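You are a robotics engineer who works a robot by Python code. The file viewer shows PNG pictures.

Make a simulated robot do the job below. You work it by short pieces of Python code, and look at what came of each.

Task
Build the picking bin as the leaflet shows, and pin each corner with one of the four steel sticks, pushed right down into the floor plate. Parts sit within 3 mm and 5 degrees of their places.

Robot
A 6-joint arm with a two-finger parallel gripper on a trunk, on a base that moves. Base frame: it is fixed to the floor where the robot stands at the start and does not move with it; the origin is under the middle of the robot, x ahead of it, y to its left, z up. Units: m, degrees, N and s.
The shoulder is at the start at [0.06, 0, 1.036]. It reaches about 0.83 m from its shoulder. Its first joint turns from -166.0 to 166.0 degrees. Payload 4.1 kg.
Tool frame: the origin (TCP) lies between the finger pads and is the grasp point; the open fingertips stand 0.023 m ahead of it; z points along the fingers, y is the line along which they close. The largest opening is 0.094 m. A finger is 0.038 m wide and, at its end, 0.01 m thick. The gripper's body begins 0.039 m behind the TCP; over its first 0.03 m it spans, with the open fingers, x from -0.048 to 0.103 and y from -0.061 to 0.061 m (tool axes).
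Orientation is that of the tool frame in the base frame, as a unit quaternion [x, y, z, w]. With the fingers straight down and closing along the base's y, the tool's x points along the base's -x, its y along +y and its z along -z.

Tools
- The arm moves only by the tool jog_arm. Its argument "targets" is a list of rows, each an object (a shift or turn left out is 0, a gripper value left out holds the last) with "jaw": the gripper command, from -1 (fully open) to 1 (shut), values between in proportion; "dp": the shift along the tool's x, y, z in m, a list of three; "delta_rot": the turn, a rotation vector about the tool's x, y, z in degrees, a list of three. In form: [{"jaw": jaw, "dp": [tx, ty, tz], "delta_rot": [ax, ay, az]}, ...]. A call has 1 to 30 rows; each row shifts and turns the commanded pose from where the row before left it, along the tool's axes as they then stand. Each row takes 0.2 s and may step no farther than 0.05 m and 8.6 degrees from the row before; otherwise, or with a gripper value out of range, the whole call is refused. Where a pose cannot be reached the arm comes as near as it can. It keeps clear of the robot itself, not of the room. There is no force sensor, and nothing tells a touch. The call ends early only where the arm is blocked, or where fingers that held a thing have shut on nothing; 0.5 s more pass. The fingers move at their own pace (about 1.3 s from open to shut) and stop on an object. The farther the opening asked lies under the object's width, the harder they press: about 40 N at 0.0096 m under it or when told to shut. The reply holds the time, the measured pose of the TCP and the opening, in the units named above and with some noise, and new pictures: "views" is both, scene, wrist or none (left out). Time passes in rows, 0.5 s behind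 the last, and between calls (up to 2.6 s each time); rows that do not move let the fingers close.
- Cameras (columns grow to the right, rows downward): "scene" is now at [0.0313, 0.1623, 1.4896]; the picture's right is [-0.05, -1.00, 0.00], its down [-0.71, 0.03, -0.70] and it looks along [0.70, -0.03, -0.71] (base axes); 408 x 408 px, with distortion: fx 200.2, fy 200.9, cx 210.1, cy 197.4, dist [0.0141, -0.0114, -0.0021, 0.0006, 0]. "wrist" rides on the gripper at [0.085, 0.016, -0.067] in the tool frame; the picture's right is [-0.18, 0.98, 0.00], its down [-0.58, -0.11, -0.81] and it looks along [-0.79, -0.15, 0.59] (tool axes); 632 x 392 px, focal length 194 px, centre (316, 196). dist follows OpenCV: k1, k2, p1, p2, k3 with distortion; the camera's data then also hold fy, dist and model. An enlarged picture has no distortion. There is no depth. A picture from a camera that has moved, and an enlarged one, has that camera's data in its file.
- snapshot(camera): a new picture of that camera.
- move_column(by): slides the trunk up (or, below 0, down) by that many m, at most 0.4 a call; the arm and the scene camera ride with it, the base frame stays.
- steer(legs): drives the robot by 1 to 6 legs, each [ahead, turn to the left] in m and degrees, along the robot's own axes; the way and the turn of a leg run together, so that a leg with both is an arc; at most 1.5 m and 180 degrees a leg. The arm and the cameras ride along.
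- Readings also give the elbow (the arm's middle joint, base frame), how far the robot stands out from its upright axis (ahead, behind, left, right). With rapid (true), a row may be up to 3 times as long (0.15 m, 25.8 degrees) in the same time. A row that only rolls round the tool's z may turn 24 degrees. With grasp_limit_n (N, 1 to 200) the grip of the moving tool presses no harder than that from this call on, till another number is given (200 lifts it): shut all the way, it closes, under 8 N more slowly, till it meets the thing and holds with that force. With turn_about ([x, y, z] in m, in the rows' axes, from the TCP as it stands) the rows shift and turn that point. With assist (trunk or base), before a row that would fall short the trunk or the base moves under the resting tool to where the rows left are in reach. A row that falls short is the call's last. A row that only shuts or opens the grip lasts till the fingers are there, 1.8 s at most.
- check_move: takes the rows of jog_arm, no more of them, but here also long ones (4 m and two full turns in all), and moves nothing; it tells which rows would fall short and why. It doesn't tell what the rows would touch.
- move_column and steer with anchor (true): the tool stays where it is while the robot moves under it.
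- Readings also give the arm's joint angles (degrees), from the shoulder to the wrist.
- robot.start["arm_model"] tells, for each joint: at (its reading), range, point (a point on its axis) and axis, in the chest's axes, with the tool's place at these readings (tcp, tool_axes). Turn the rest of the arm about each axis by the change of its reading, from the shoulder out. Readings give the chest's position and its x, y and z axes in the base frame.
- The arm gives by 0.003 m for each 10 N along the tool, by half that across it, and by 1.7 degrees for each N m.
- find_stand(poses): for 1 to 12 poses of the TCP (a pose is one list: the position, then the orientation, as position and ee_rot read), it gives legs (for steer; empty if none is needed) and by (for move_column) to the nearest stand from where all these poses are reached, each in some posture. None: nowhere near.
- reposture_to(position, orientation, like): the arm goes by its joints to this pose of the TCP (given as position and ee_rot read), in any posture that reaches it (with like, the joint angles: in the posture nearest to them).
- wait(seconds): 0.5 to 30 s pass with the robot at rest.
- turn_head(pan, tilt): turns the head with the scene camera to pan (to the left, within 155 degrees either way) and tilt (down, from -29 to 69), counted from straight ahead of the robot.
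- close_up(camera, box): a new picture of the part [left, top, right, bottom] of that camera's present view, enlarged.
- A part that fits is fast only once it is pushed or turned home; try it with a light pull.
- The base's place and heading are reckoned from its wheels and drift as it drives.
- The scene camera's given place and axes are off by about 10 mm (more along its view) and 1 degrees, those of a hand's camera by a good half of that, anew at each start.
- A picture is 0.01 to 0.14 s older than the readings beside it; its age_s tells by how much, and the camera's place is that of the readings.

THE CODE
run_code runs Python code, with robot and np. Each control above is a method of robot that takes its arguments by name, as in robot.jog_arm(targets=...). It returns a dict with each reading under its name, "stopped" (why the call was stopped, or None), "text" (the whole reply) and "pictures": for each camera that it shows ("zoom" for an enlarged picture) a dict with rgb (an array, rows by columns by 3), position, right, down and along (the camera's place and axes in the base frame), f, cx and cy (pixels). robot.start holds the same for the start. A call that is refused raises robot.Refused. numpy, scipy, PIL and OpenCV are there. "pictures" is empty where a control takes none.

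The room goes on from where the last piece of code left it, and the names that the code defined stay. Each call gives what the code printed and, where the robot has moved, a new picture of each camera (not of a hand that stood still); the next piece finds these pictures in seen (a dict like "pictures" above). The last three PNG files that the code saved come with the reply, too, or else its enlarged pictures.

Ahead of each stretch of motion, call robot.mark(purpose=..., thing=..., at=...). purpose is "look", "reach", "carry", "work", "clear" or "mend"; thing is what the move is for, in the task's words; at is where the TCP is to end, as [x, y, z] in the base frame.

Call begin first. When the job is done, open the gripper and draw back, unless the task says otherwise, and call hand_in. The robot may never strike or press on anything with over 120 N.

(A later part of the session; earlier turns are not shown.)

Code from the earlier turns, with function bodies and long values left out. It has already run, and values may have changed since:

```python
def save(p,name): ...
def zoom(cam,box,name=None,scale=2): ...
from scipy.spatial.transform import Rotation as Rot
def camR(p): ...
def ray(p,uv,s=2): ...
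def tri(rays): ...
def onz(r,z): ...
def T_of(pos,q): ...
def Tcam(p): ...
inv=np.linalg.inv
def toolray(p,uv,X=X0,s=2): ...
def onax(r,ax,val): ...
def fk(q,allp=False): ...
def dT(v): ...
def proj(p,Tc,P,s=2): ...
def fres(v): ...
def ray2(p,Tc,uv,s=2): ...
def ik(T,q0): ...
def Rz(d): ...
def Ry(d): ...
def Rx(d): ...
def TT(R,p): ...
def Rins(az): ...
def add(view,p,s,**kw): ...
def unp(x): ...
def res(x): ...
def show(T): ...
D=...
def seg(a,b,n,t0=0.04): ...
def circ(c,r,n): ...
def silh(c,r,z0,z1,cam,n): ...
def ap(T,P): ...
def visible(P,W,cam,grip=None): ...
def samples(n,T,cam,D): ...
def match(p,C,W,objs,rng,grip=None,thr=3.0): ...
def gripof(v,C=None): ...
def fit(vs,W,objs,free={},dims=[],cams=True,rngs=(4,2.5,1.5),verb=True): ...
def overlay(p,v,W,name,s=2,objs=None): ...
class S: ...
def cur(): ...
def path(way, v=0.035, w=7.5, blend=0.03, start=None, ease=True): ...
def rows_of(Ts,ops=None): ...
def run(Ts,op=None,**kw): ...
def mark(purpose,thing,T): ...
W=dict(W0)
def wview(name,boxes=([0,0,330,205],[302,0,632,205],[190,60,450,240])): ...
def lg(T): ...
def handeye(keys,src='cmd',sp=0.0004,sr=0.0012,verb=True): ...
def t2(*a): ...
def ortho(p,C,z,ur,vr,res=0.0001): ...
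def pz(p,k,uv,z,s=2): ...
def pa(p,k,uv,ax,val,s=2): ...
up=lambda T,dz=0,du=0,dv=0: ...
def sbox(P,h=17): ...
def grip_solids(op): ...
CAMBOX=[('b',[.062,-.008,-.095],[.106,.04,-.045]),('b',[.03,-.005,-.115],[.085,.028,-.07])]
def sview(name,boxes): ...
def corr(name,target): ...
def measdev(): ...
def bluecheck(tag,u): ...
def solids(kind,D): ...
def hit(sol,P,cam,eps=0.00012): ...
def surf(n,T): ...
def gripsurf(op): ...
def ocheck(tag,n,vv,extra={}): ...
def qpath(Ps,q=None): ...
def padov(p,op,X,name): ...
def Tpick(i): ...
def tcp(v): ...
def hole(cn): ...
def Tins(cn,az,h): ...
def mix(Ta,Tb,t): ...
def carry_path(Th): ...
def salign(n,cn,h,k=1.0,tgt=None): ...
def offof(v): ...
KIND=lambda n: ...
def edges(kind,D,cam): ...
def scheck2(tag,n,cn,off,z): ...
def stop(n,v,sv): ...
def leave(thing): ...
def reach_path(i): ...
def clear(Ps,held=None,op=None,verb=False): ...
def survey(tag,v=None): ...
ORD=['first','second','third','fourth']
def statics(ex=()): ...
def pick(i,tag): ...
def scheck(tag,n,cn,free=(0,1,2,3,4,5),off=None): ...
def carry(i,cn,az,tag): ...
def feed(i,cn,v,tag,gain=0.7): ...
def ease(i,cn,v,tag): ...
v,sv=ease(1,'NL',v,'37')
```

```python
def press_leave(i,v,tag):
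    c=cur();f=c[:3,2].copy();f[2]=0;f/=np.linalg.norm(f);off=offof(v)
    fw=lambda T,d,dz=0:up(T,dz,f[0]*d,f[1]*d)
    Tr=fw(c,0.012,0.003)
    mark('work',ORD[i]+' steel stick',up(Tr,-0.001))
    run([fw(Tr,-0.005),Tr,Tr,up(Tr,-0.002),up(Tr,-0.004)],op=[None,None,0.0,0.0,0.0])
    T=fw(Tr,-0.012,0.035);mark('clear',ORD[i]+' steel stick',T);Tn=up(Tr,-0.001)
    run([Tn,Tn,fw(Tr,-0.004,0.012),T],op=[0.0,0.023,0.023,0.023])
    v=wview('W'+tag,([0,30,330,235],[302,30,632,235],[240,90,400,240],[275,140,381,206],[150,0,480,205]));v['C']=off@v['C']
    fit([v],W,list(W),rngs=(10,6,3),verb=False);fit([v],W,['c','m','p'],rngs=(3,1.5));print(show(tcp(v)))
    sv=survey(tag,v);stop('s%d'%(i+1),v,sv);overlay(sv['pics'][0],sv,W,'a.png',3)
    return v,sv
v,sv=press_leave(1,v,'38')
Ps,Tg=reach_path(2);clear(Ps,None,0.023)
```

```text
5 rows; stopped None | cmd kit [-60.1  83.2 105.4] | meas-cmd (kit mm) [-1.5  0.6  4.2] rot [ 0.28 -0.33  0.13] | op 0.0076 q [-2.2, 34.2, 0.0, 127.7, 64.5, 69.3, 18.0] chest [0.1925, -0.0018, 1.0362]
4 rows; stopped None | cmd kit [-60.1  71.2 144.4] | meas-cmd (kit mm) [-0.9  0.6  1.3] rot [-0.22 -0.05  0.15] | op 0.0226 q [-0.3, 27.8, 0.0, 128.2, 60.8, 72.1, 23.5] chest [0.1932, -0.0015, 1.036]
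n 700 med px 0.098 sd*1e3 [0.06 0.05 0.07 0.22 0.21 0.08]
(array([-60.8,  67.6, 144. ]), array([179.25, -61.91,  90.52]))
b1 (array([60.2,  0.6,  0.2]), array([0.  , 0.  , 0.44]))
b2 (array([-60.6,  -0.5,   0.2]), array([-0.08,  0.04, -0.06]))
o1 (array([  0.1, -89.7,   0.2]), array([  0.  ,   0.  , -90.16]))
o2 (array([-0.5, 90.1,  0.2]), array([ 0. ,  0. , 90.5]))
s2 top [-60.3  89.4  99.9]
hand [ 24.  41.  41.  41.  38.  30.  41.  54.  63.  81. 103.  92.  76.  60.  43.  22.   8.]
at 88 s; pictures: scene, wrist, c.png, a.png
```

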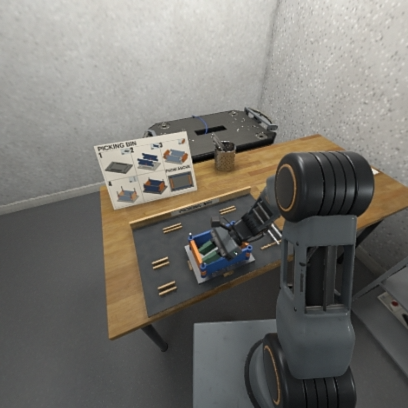

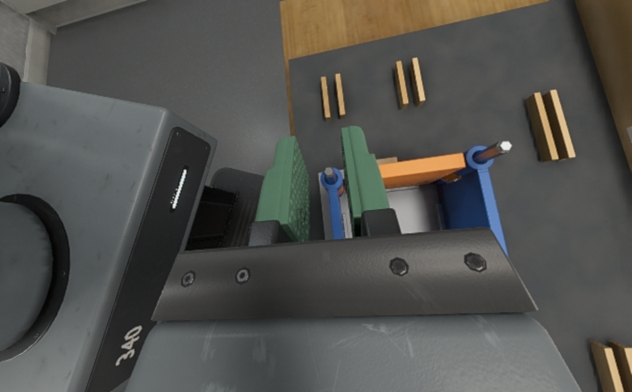

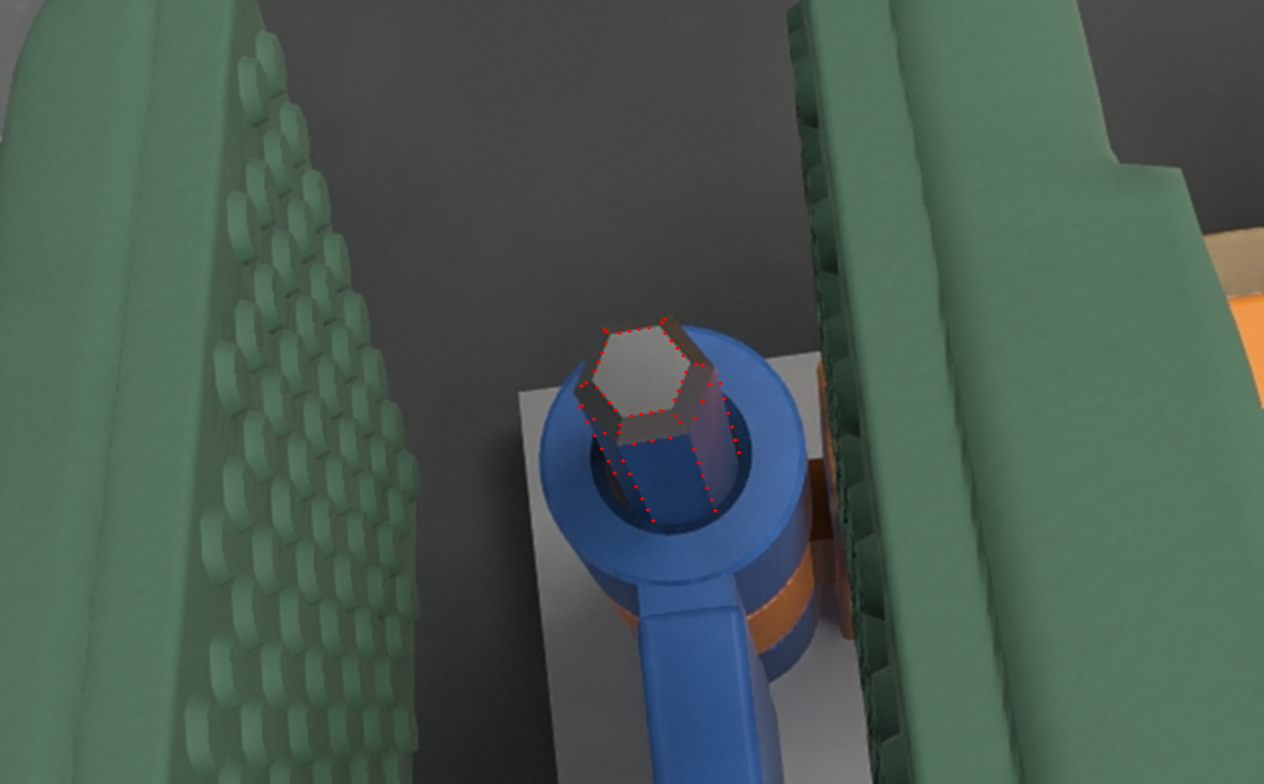

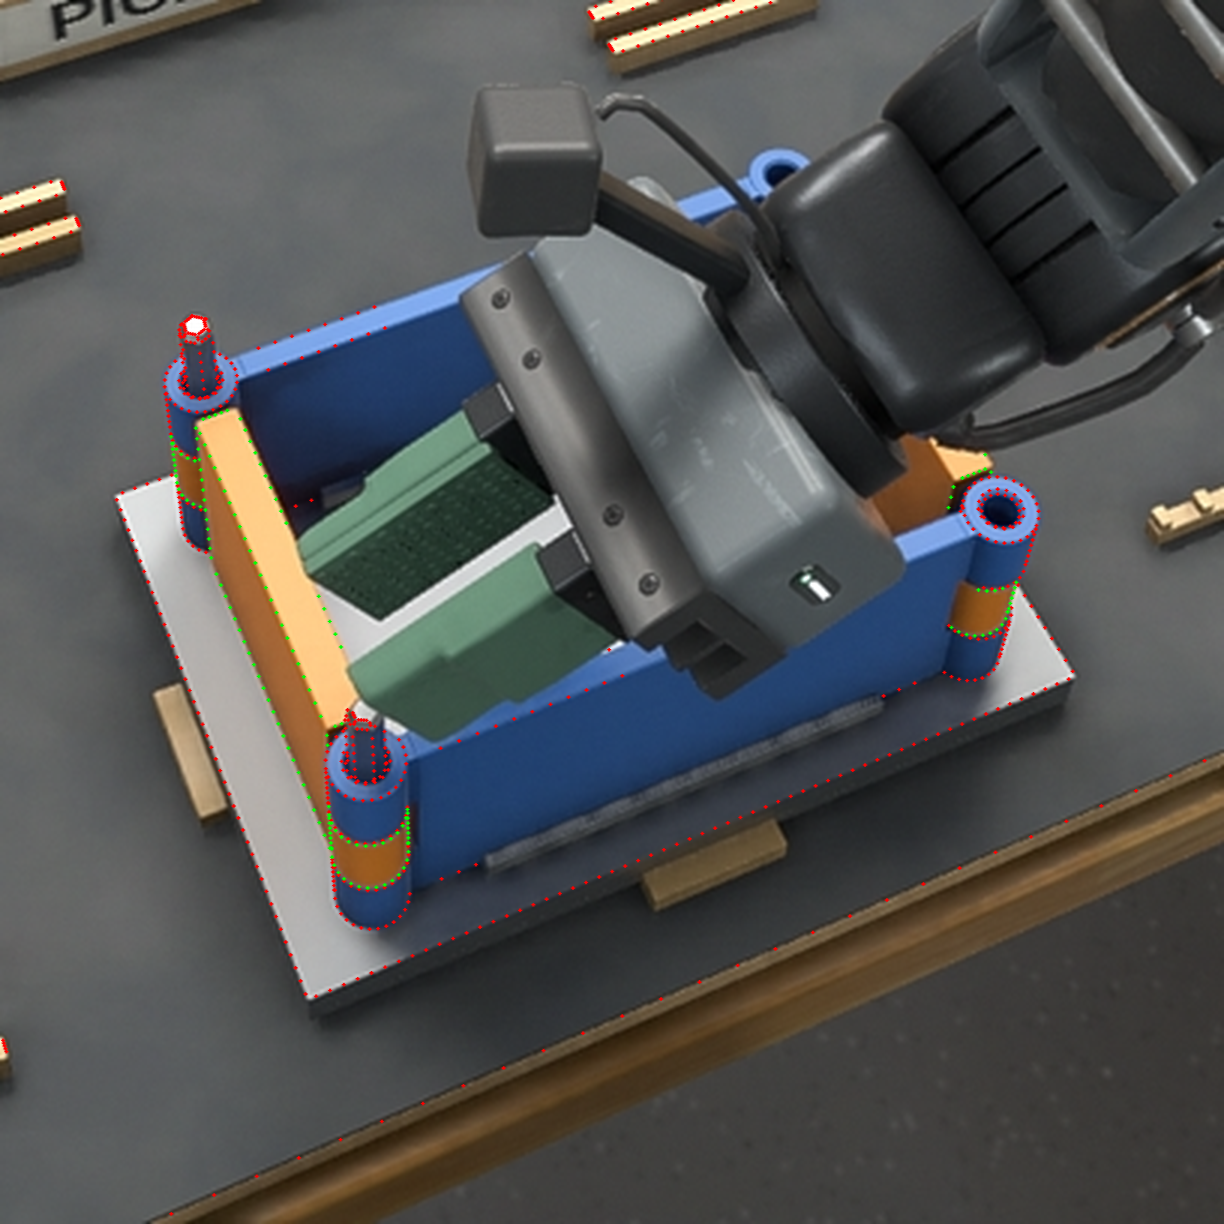

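```python
def reach_path(i):
    c=cur();Tg=Tpick(i);Tc=up(Tg,-0.0002,-0.0008,0.0002)
    m=TT(mix(c,Tc,0.72 if c[1,3]>0 else 0.6),[0.022,Tc[1,3]+0.004,0.135])
    return path([m,up(Tc,0.045),up(Tc,0.018)],blend=0.025,w=8.3),Tg
def pick(i,tag):
    n='s%d'%(i+1);Ps,Tg=reach_path(i)
    a,b=clear(Ps,None,0.023);assert b[:-1].min()>12 and robot.check_move(targets=rows_of(Ps)[0])['text']=='every row is in reach'
    mark('reach',ORD[i]+' steel stick',Tg);r=run(Ps,op=0.023);assert not r['stopped']
    v=wview('W'+tag+'a');v['C']=up(Tg,0.018)@S.X;fit([v],W,statics(),rngs=(12,8,4,2,1.5));print(show(tcp(v)))
    d=Tg[:3,3]-tcp(v)[:3,3]
    overlay(v['pics'][2],v,W,'a.png')
    assert np.linalg.norm(d-[0,0,-.018])<0.003,d
    if d[0]>0:d[0]*=0.4
    Tt=TT(cur()[:3,:3],cur()[:3,3]+d)
    Ps=path([Tt],v=0.01);run(Ps+[Tt],op=[None]*len(Ps)+[0.0])
    v=wview('W'+tag+'b',([0,0,330,205],[302,0,632,205],[240,90,400,240],[0,130,300,316]));v['C']=Tg@S.X;fit([v],W,statics([n]),rngs=(12,8,4,2,1.5));print(show(tcp(v)),show(Tg))
    S.G=inv(tcp(v))@W[n];print('in hand',show(S.G));overlay(v['pics'][2],v,W,'b.png')
    return v
v=pick(2,'39')
```

```text
hand [ 24.  41.  41.  41.  38.  30.  41.  54.  63.  81. 103.  92.  76.  60.  43.  22.   8.]
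17 rows; stopped None | cmd kit [  18.5 -240.8   35.7] | meas-cmd (kit mm) [1.2 4.  0.2] rot [-0.06 -0.17  0.25] | op 0.0226 q [8.7, 58.8, 0.0, 73.6, -13.7, 72.8, 157.8] chest [0.193, -0.0015, 1.036]
n 876 med px 0.116 sd*1e3 [0.01 0.02 0.01 0.16 0.09 0.1 ]
(array([  19.1, -239.9,   35.8]), array([-179.89,   27.76,    0.22]))
4 rows; stopped None | cmd kit [  18.7 -241.9   17.8] | meas-cmd (kit mm) [1.7 2.3 2.5] rot [-0.06 -0.17  0.25] | op 0.0076 q [8.9, 61.2, 0.0, 72.3, -13.8, 71.6, 158.0] chest [0.1931, -0.0016, 1.036]
n 529 med px 0.151 sd*1e3 [0.04 0.03 0.03 0.23 0.23 0.13]
(array([  19.4, -241.6,   17.9]), array([-179.89,   27.73,    0.21])) (array([  19.3, -241. ,   17.9]), array([180. ,  28. ,   0.1]))
in hand (array([-11.9,  -0.6,  29.9]), array([179.97, -62.27,   0.2 ]))
at 94 s; pictures: scene, wrist, a.png, b.png
```

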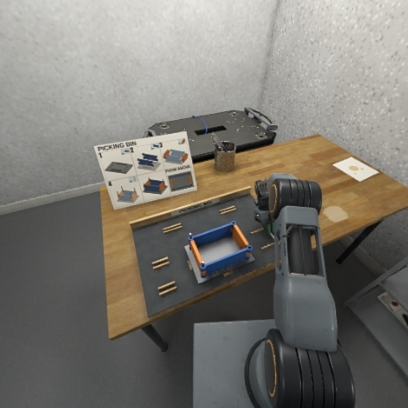

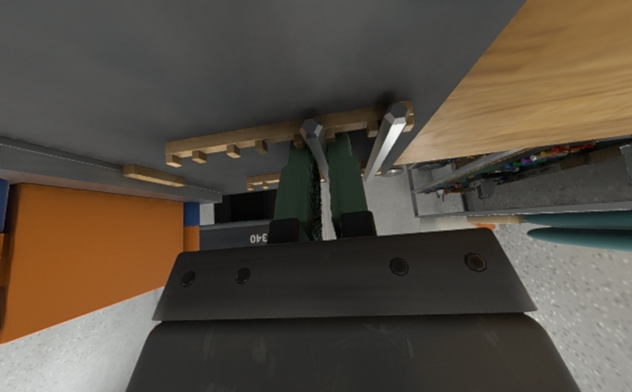

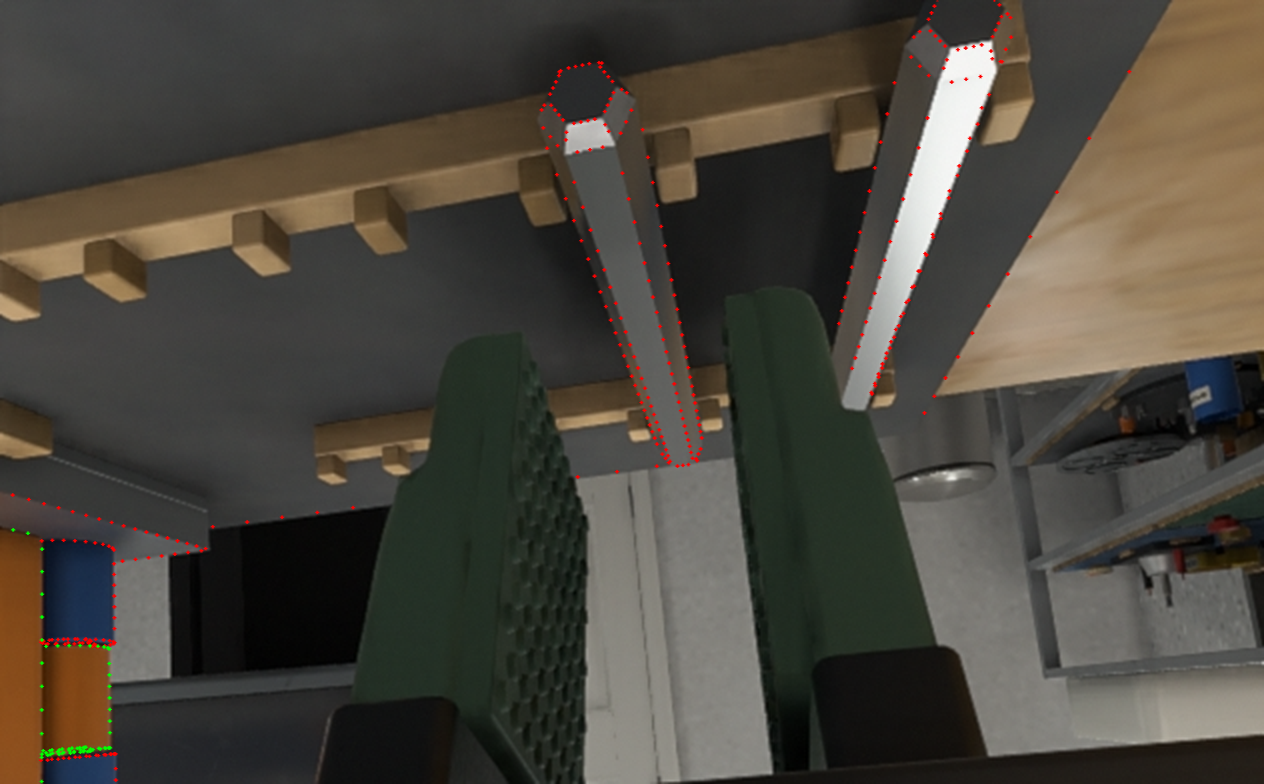

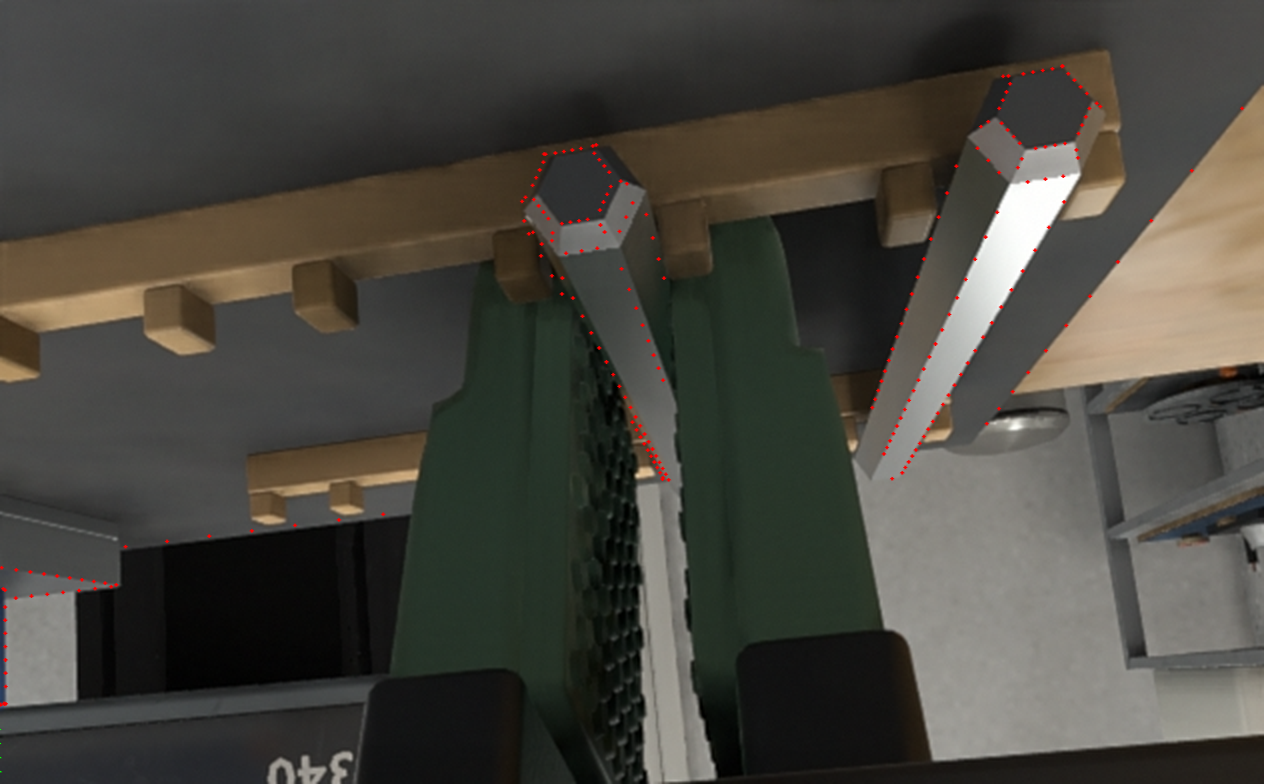

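```python
def tidyG():
    e=Rot.from_matrix(S.G[:3,:3]).as_euler('xyz',degrees=True)
    S.G=TT(Rot.from_euler('xyz',[-179.8,e[1]-0.2,-0.15],degrees=True).as_matrix(),[S.G[0,3]-0.0003,0,S.G[2,3]-0.0001])
tidyG()
v,sv=carry(2,'FR',90,'40')
```

```text
held [ 27.  42.  48.  52.  57.  62.  69.  76.  84.  93. 103. 111.  89.  64.  42.  28.  21.   6.   3.]
hand [ 13.  32.  47.  61.  75.  86.  96. 107. 111. 117. 124. 123. 111.  96.  84.  80.  72.  57.   5.]
[  9.  42.  73. -14.  68.  35.   0.] [ 20.  59.  84.  48.  94. 158.   0.]
18 rows; stopped None | cmd kit [  60.7 -107.8  158.8] | meas-cmd (kit mm) [0.8 1.9 0. ] rot [-0.07 -0.07  0.15] | op 0.0076 q [13.3, 49.6, 0.0, 81.7, 47.8, 93.5, 38.7] chest [0.1931, -0.0016, 1.036]
n 1998 med px 0.212 sd*1e3 [0.05 0.04 0.03 0.15 0.17 0.08]
tcp (array([  60.7, -110.7,  158.8]), array([179.13, -62.32,  90.71])) cmd (array([  60.7, -107.8,  158.8]), array([179.86, -62.47,  90.13])) hole [ 60.9 -89.4  73.9]
by grasp tip-hole [ 0.25 -0.73  5.26] lean [-0.34  0.15]
n 575 med px 0.153 sd*1e3 [0.02 0.01 0.03 0.25 0.43 2.32]
by fit tip-hole [ 0.34 -1.11  5.31] lean [-0.37  0.26]
in hand (array([-12.3,   0.1,  29.5]), array([179.89, -62.58,   0.17]))
at 98 s; pictures: scene, wrist, a.png, b.png, c.png
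```

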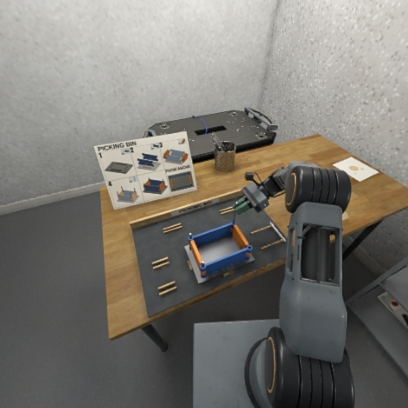

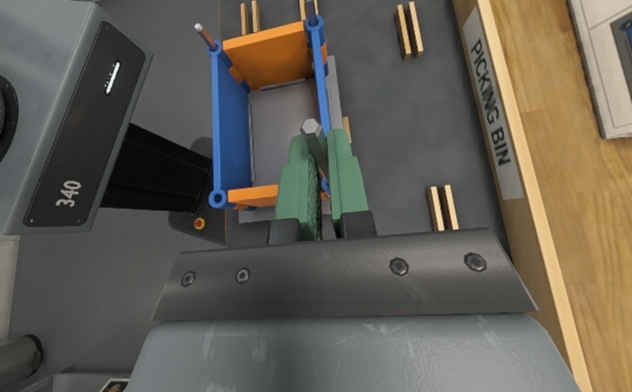

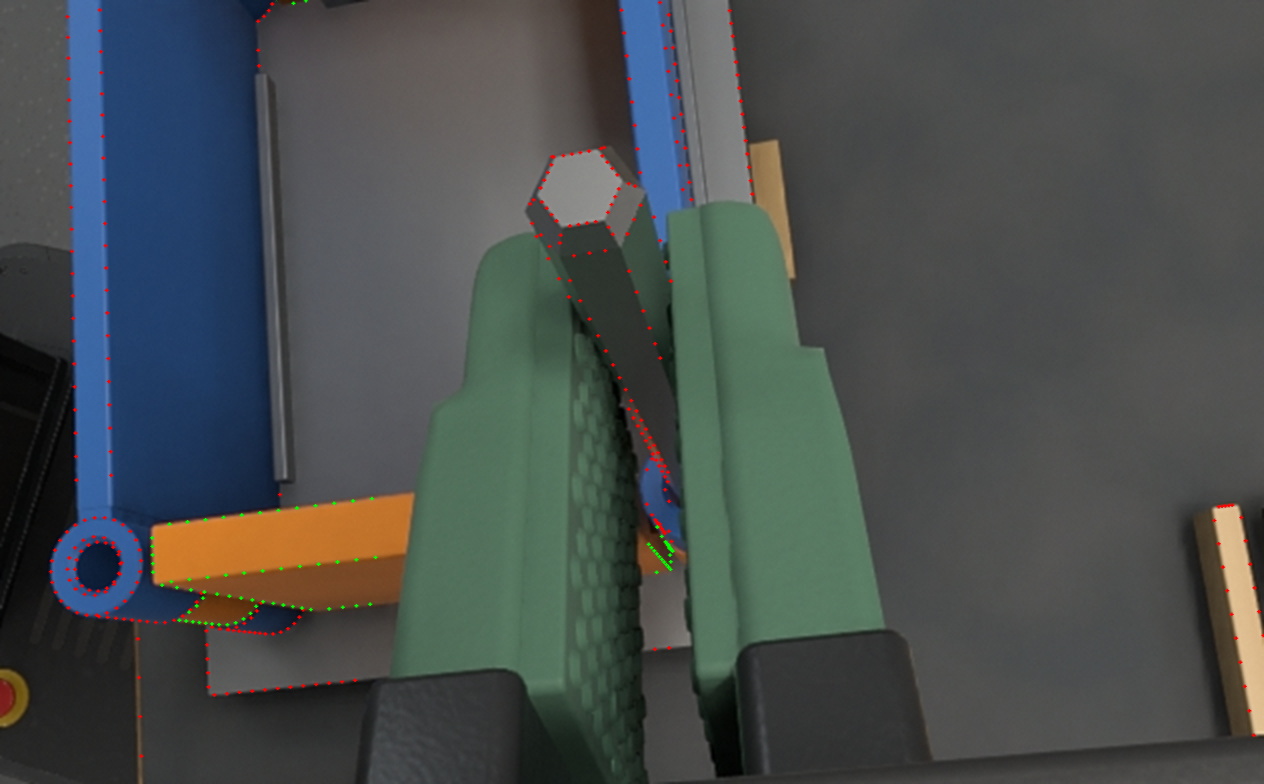

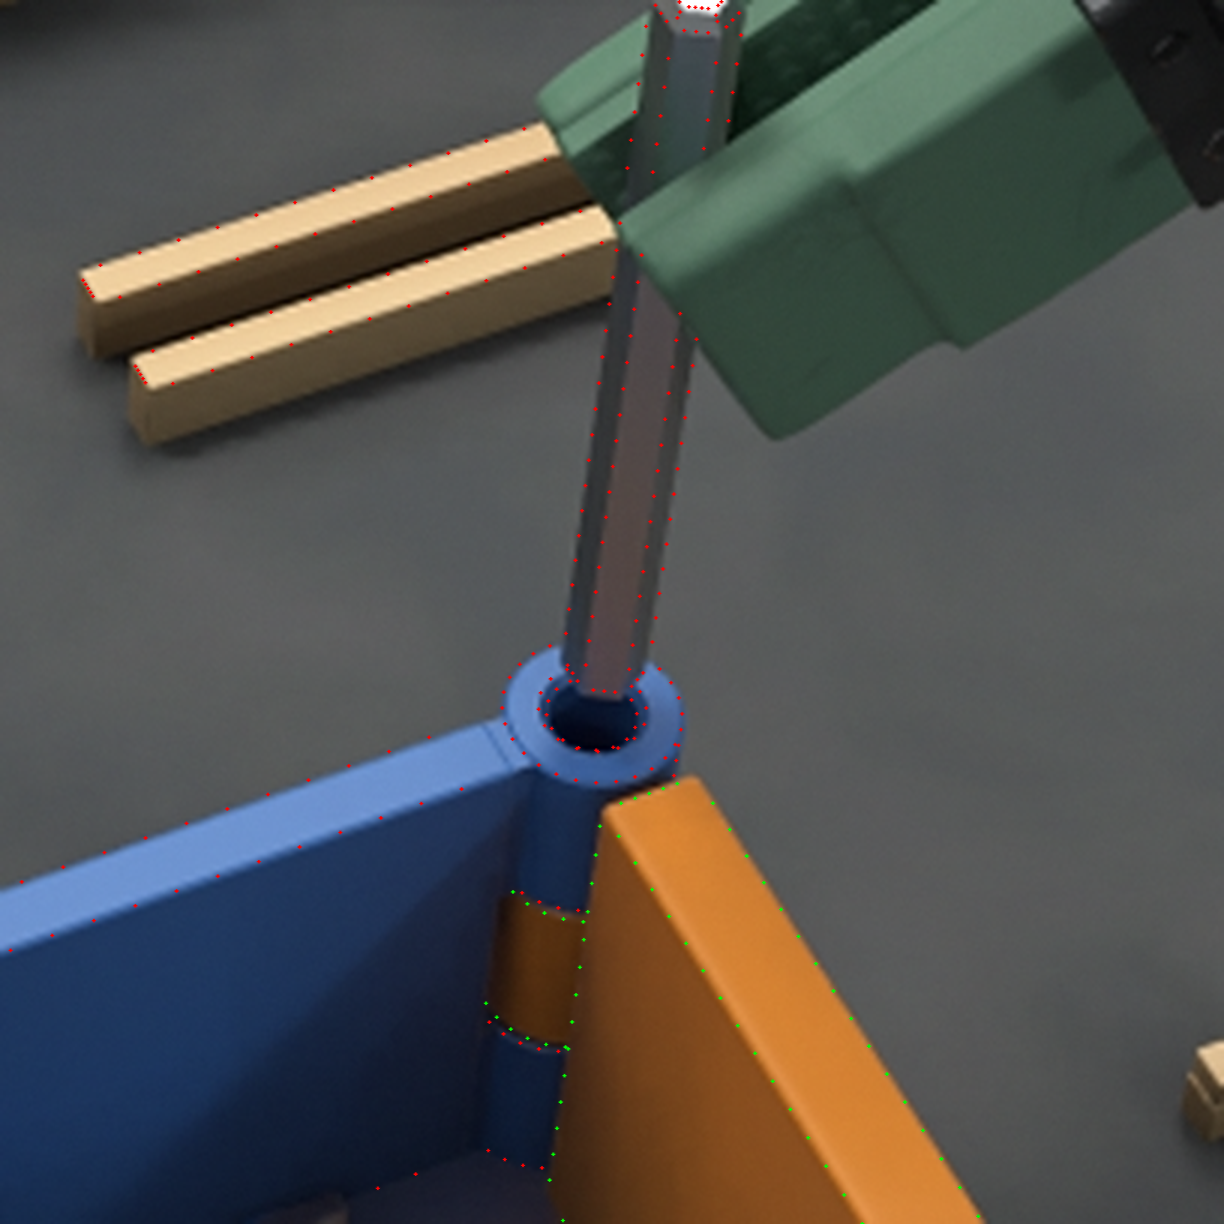

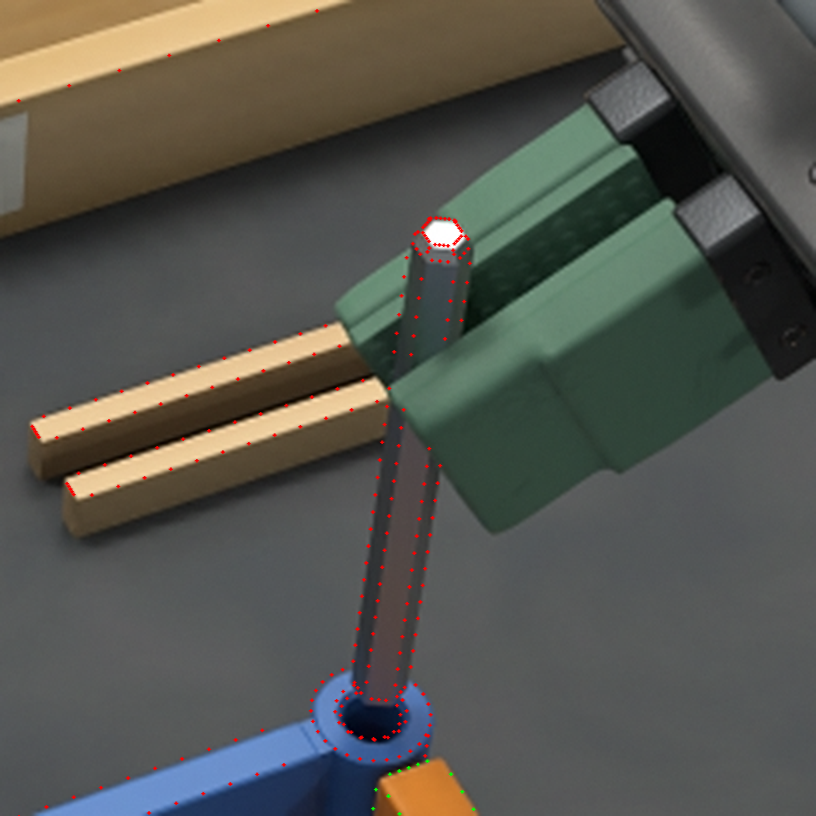

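```python
v,sv=feed(2,'FR',v,'41',gain=np.array([0.5,1.1]))
```

```text
9 rows; stopped None | cmd kit [  60.6 -107.1  122. ] | meas-cmd (kit mm) [-1.3  2.9 -0.2] rot [-0.2  -0.25  0.15] | op 0.0076 q [13.2, 53.8, 0.0, 81.4, 47.7, 90.9, 35.9] chest [0.1931, -0.0016, 1.036]
3 rows; stopped None | cmd kit [  60.6 -107.1  106. ] | meas-cmd (kit mm) [-0.2  2.   0.2] rot [-0.19 -0.17  0.01] | op 0.0076 q [13.2, 55.8, 0.0, 80.7, 47.7, 90.0, 35.0] chest [0.193, -0.0016, 1.036]
n 1137 med px 0.237 sd*1e3 [0.04 0.04 0.02 0.21 0.17 0.12]
tcp (array([  60.1, -110. ,  105.6]), array([179.72, -62.35,  90.17])) cmd (array([  60.6, -107.1,  106. ]), array([-179.75,  -62.6 ,   89.78])) hole [ 60.9 -89.4  73.9]
by grasp tip-hole [ -0.62  -0.37 -47.85] lean [-0.09  0.23]
n 434 med px 0.168 sd*1e3 [0.07 0.04 0.03 0.76 1.23 2.76]
by fit tip-hole [ -0.42  -1.02 -48.04] lean [-0.22  0.63]
in hand (array([-12.6,   0.1,  29.4]), array([179.19, -62.98,   0.81]))
at 101 s; pictures: scene, wrist, a.png, b.png, c.png
```

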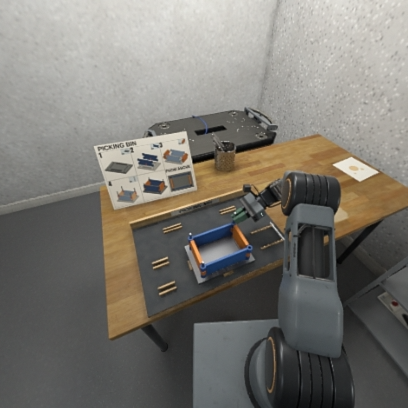

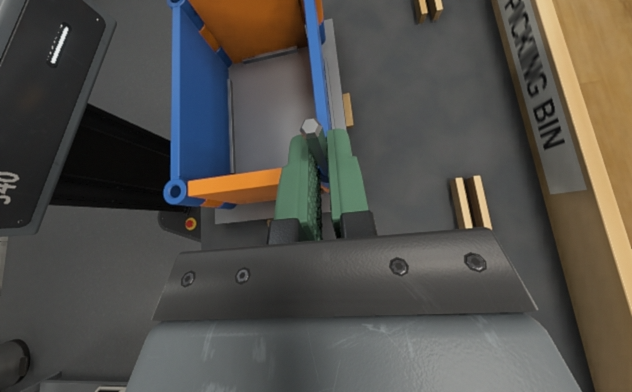

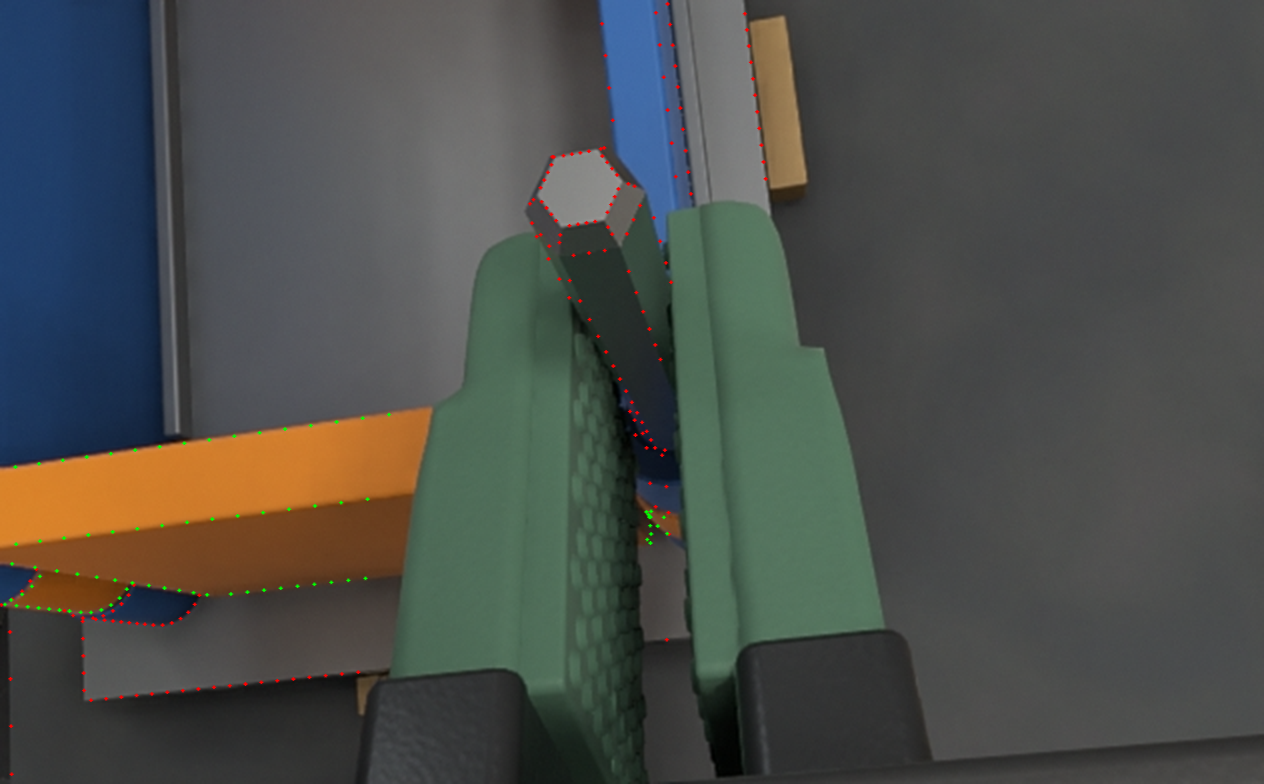

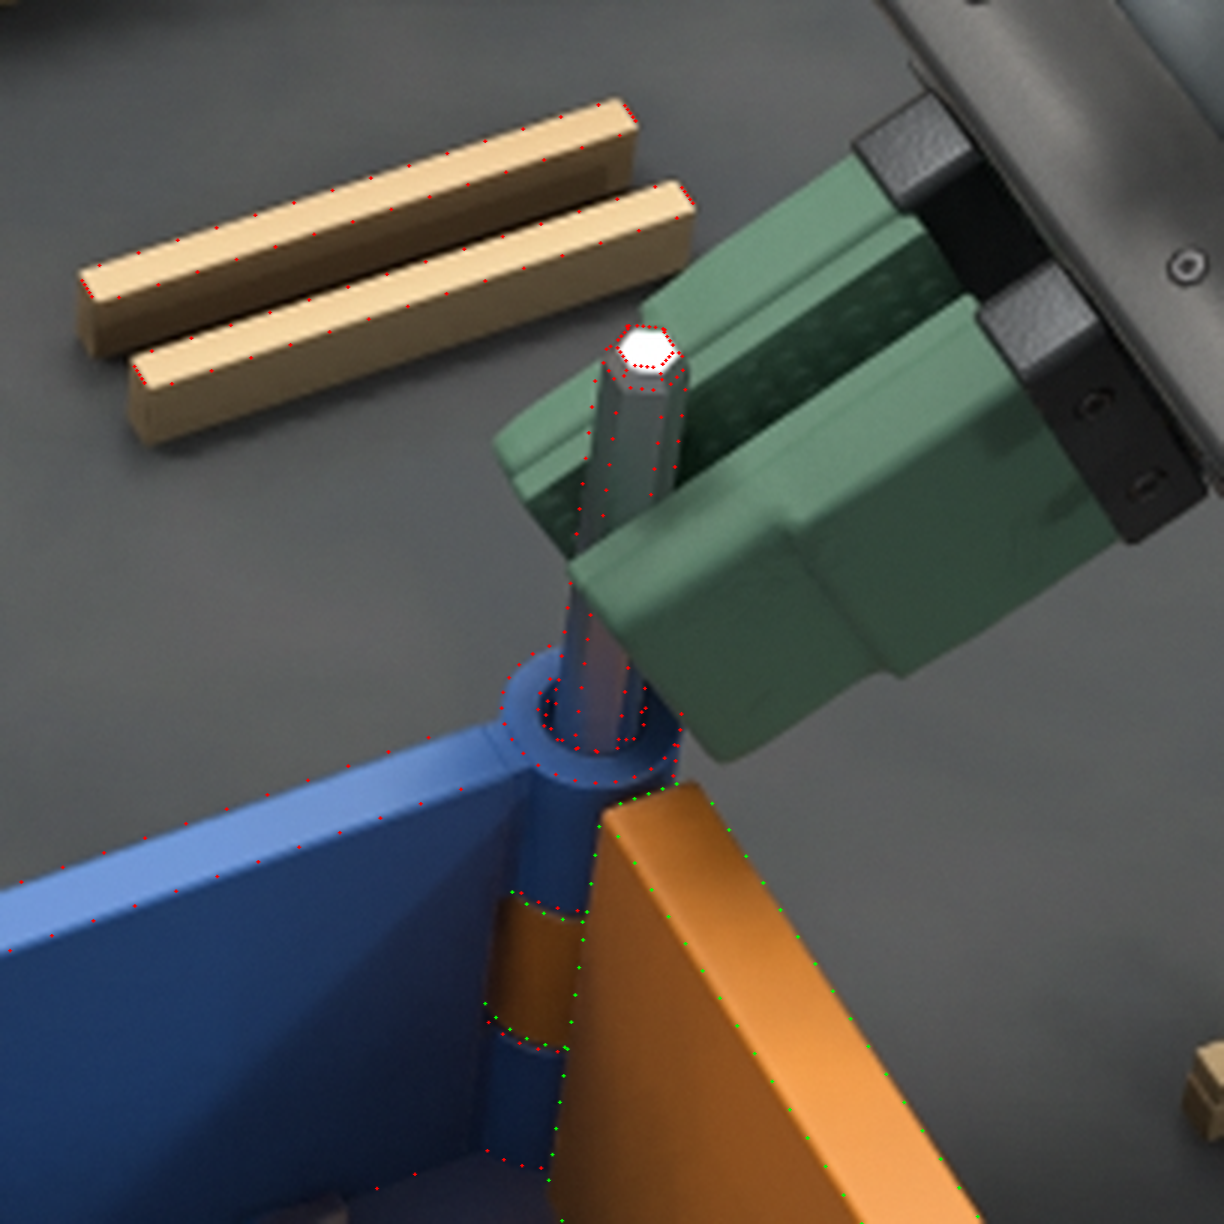

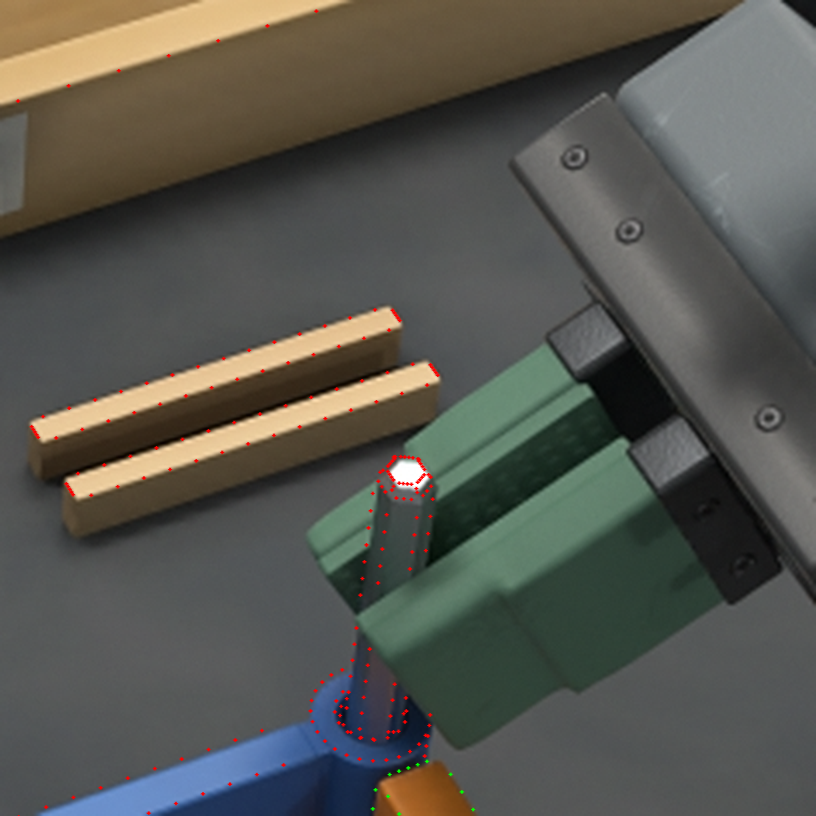

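```python
def ease(i,cn,v,tag):
    n='s%d'%(i+1);off=offof(v);W[n]=tcp(v)@S.G
    p=ap(W[n],[0,0,-0.03]);nom=np.array([np.sign(p[0])*.06,np.sign(p[1])*.09]);d=0.6*(nom-p[:2]);print('nudge',d*1000)
    if np.linalg.norm(d)>0.0005:Tb=up(cur(),0,*d);run([Tb,Tb],op=[None,0.018])
    else:run([cur()],op=0.018)
    v,sv=scheck2(tag,n,cn,off,0.045);stop(n,v,sv);return v,sv
v,sv=ease(2,'FR',v,'42')
```

```text
nudge [-0.1666 -0.184 ]
1 rows; stopped None | cmd kit [  60.6 -107.1  106. ] | meas-cmd (kit mm) [-0.1  2.   0. ] rot [-0.19 -0.17  0.01] | op 0.0174 q [13.2, 55.8, 0.0, 80.6, 47.7, 90.0, 35.0] chest [0.1931, -0.0016, 1.036]
n 174 med px 0.106 sd*1e3 [0.07 0.08 0.03 0.37 0.27 0.14]
tcp (array([  60.2, -110. ,  105.3]), array([179.62, -62.31,  90.25]))
s3 top [ 60.5 -89.3 100.1]
at 102 s; pictures: scene, wrist, a.png, b.png, c.png
```

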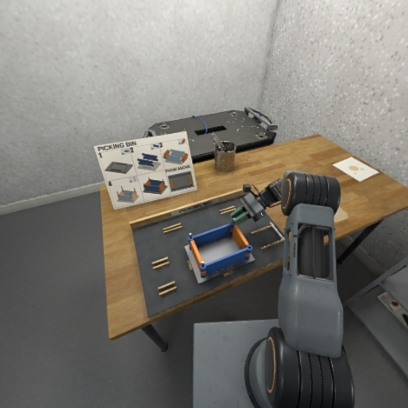

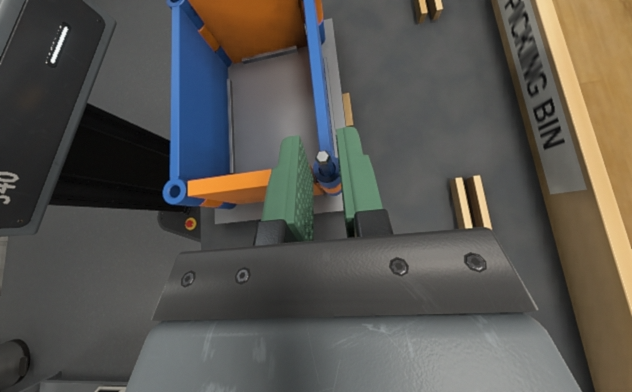

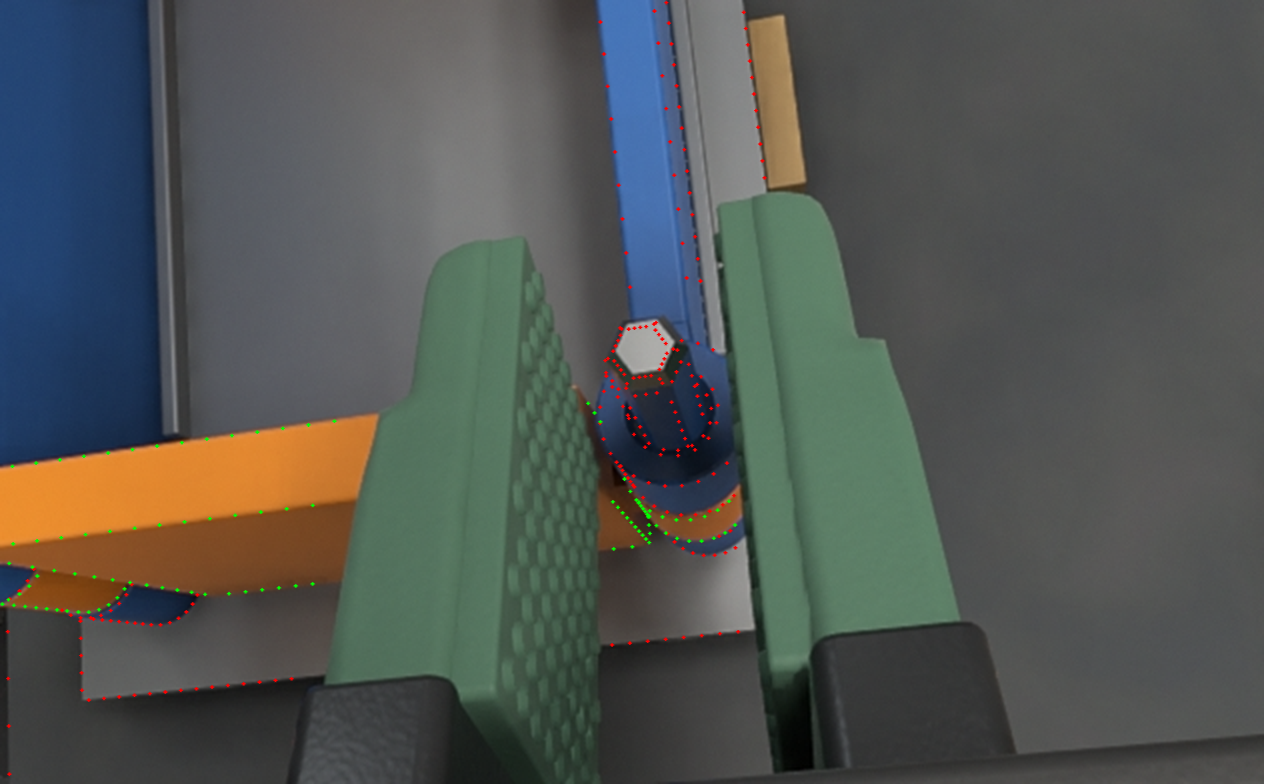

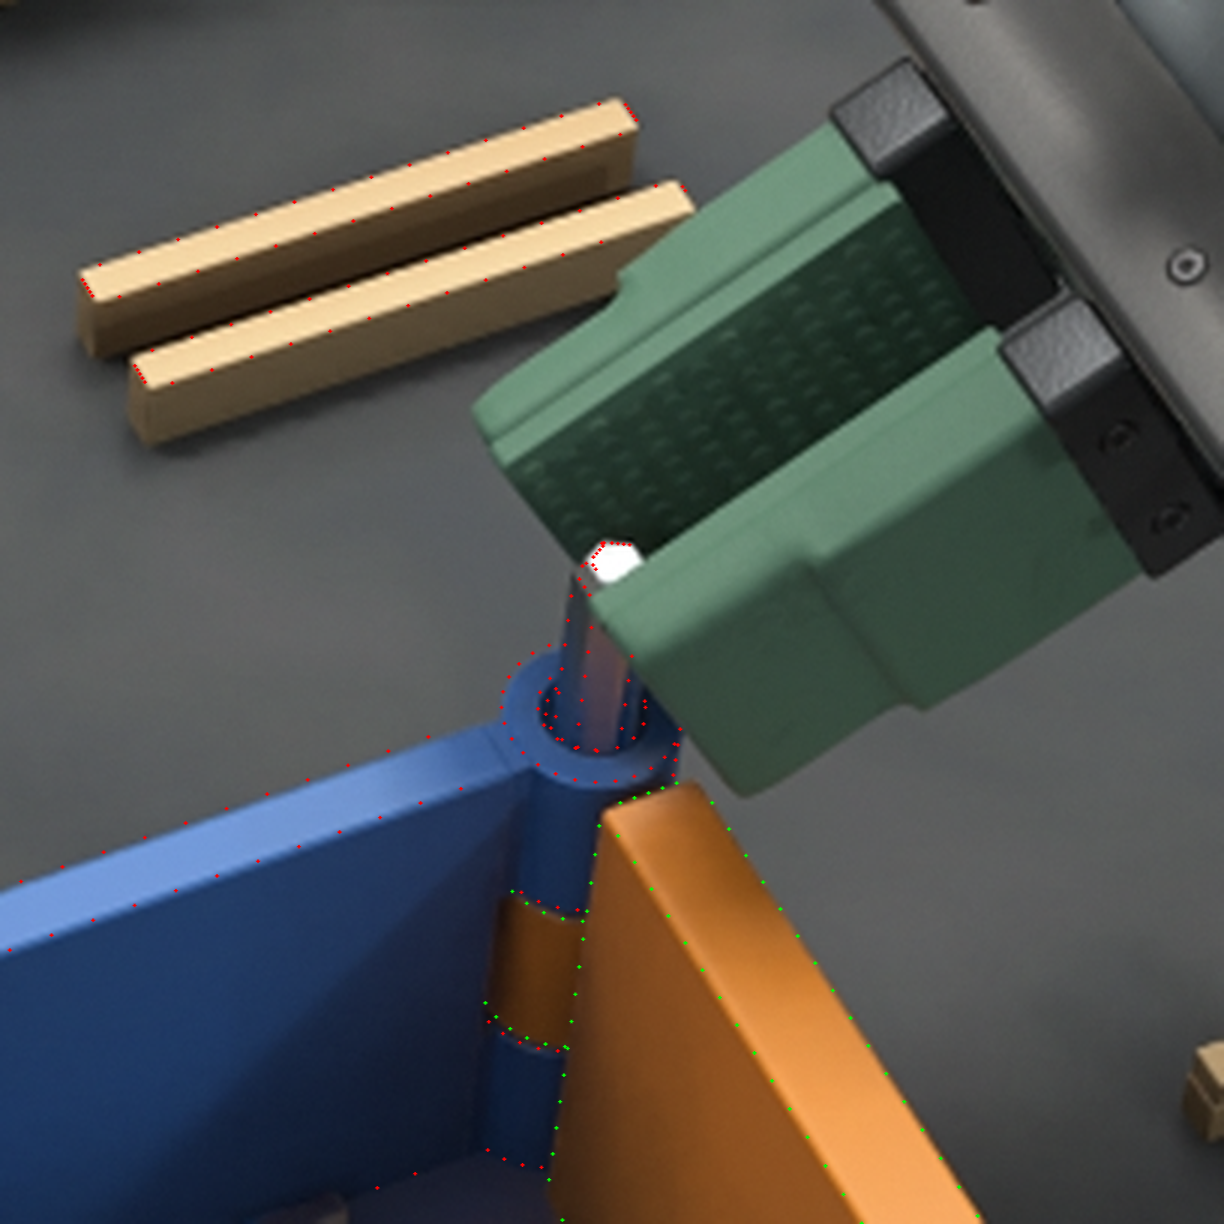

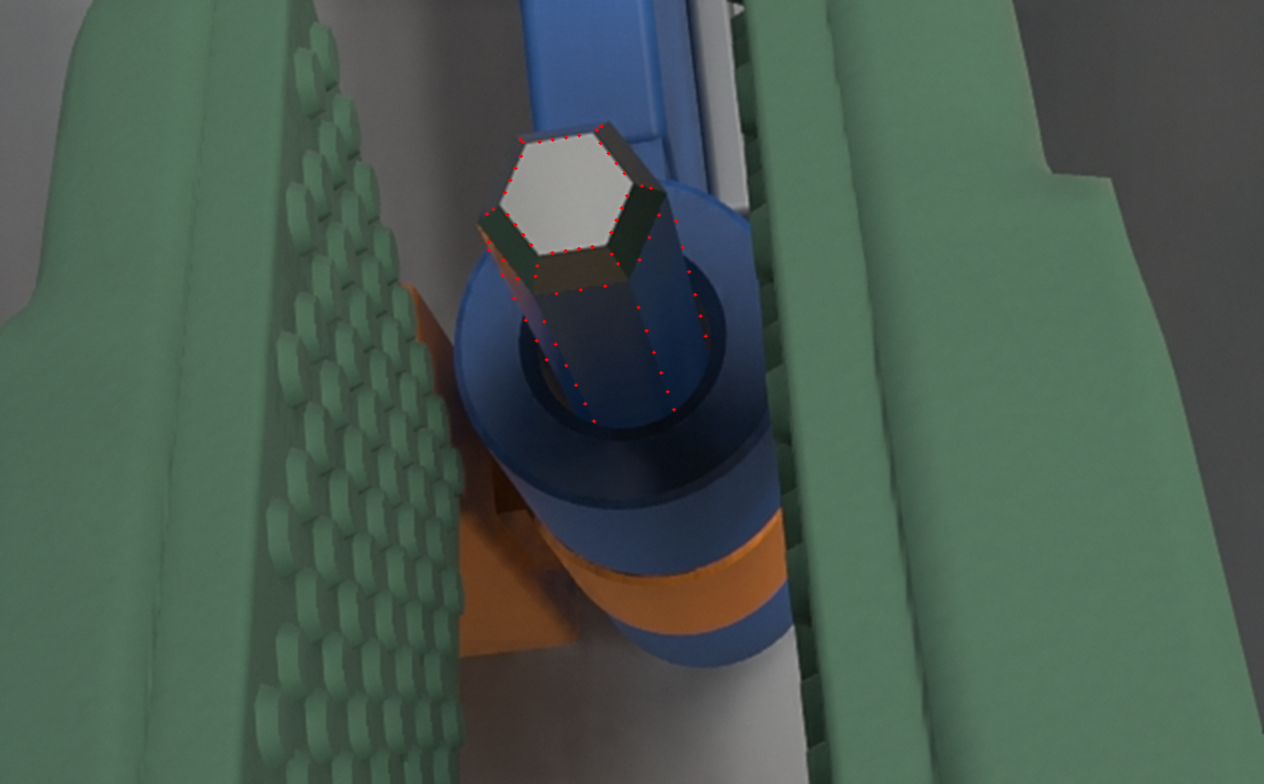

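```python
v,sv=press_leave(2,v,'43')
assert abs(ap(W['s3'],[0,0,.055])[2]-0.1)<0.001
overlay(sv['pics'][0],sv,W,'c.png',3)
v=pick(3,'44')
```

```text
5 rows; stopped None | cmd kit [ 60.5 -95.1 105. ] | meas-cmd (kit mm) [0.7 1.7 4.7] rot [ 0.07 -0.37  0.11] | op 0.0076 q [12.2, 54.8, 0.0, 82.5, 48.7, 89.2, 34.7] chest [0.1925, -0.0016, 1.0362]
4 rows; stopped None | cmd kit [  60.6 -107.1  144. ] | meas-cmd (kit mm) [-0.7  2.1  0.2] rot [-0.08 -0.43  0.26] | op 0.023 q [13.3, 51.1, 0.0, 82.0, 47.9, 92.5, 37.2] chest [0.193, -0.0016, 1.036]
n 375 med px 0.08 sd*1e3 [0.04 0.03 0.03 0.1  0.14 0.07]
(array([  59.1, -110.2,  143.7]), array([179.02, -62.6 ,  90.78]))
b1 (array([59.9,  0.4,  0.2]), array([0.  , 0.  , 0.11]))
b2 (array([-60.4,  -0.6,   0.2]), array([-0.08,  0.04,  0.  ]))
o1 (array([ -0.3, -89.6,   0.2]), array([  0.  ,   0.  , -89.97]))
o2 (array([-0.3, 90. ,  0.2]), array([ 0.  ,  0.  , 90.55]))
s3 top [ 60.3 -89.3  99.8]
hand [ 20.  34.  48.  61.  73.  87. 102. 101. 100.  98.  86.  74.  62.  51.  40.  23.   9.]
17 rows; stopped None | cmd kit [  18.5 -273.8   35.7] | meas-cmd (kit mm) [2.6 2.7 0.7] rot [-0.04 -0.06  0.24] | op 0.023 q [11.7, 62.2, 0.0, 66.7, -14.8, 75.8, 154.7] chest [0.1932, -0.0016, 1.036]
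n 529 med px 0.076 sd*1e3 [0.01 0.03 0.04 0.2  0.12 0.17]
(array([  20.2, -274.4,   35.6]), array([-179.9 ,   27.86,    0.16]))
4 rows; stopped None | cmd kit [  17.7 -273.4   18. ] | meas-cmd (kit mm) [1.8 2.2 0.3] rot [ 0.07 -0.08  0.22] | op 0.0077 q [11.7, 64.1, 0.0, 66.3, -14.9, 74.4, 155.0] chest [0.1931, -0.0016, 1.036]
n 301 med px 0.204 sd*1e3 [0.18 0.19 0.25 0.46 1.08 0.96]
(array([  18.9, -274.3,   18.3]), array([-179.76,   27.83,    0.3 ])) (array([  19.3, -274. ,   17.9]), array([180. ,  28. ,   0.1]))
in hand (array([-11.3,  -0.4,  30. ]), array([179.77, -62.17,   0.45]))
at 111 s; pictures: scene, wrist, c.png, a.png, b.png
```

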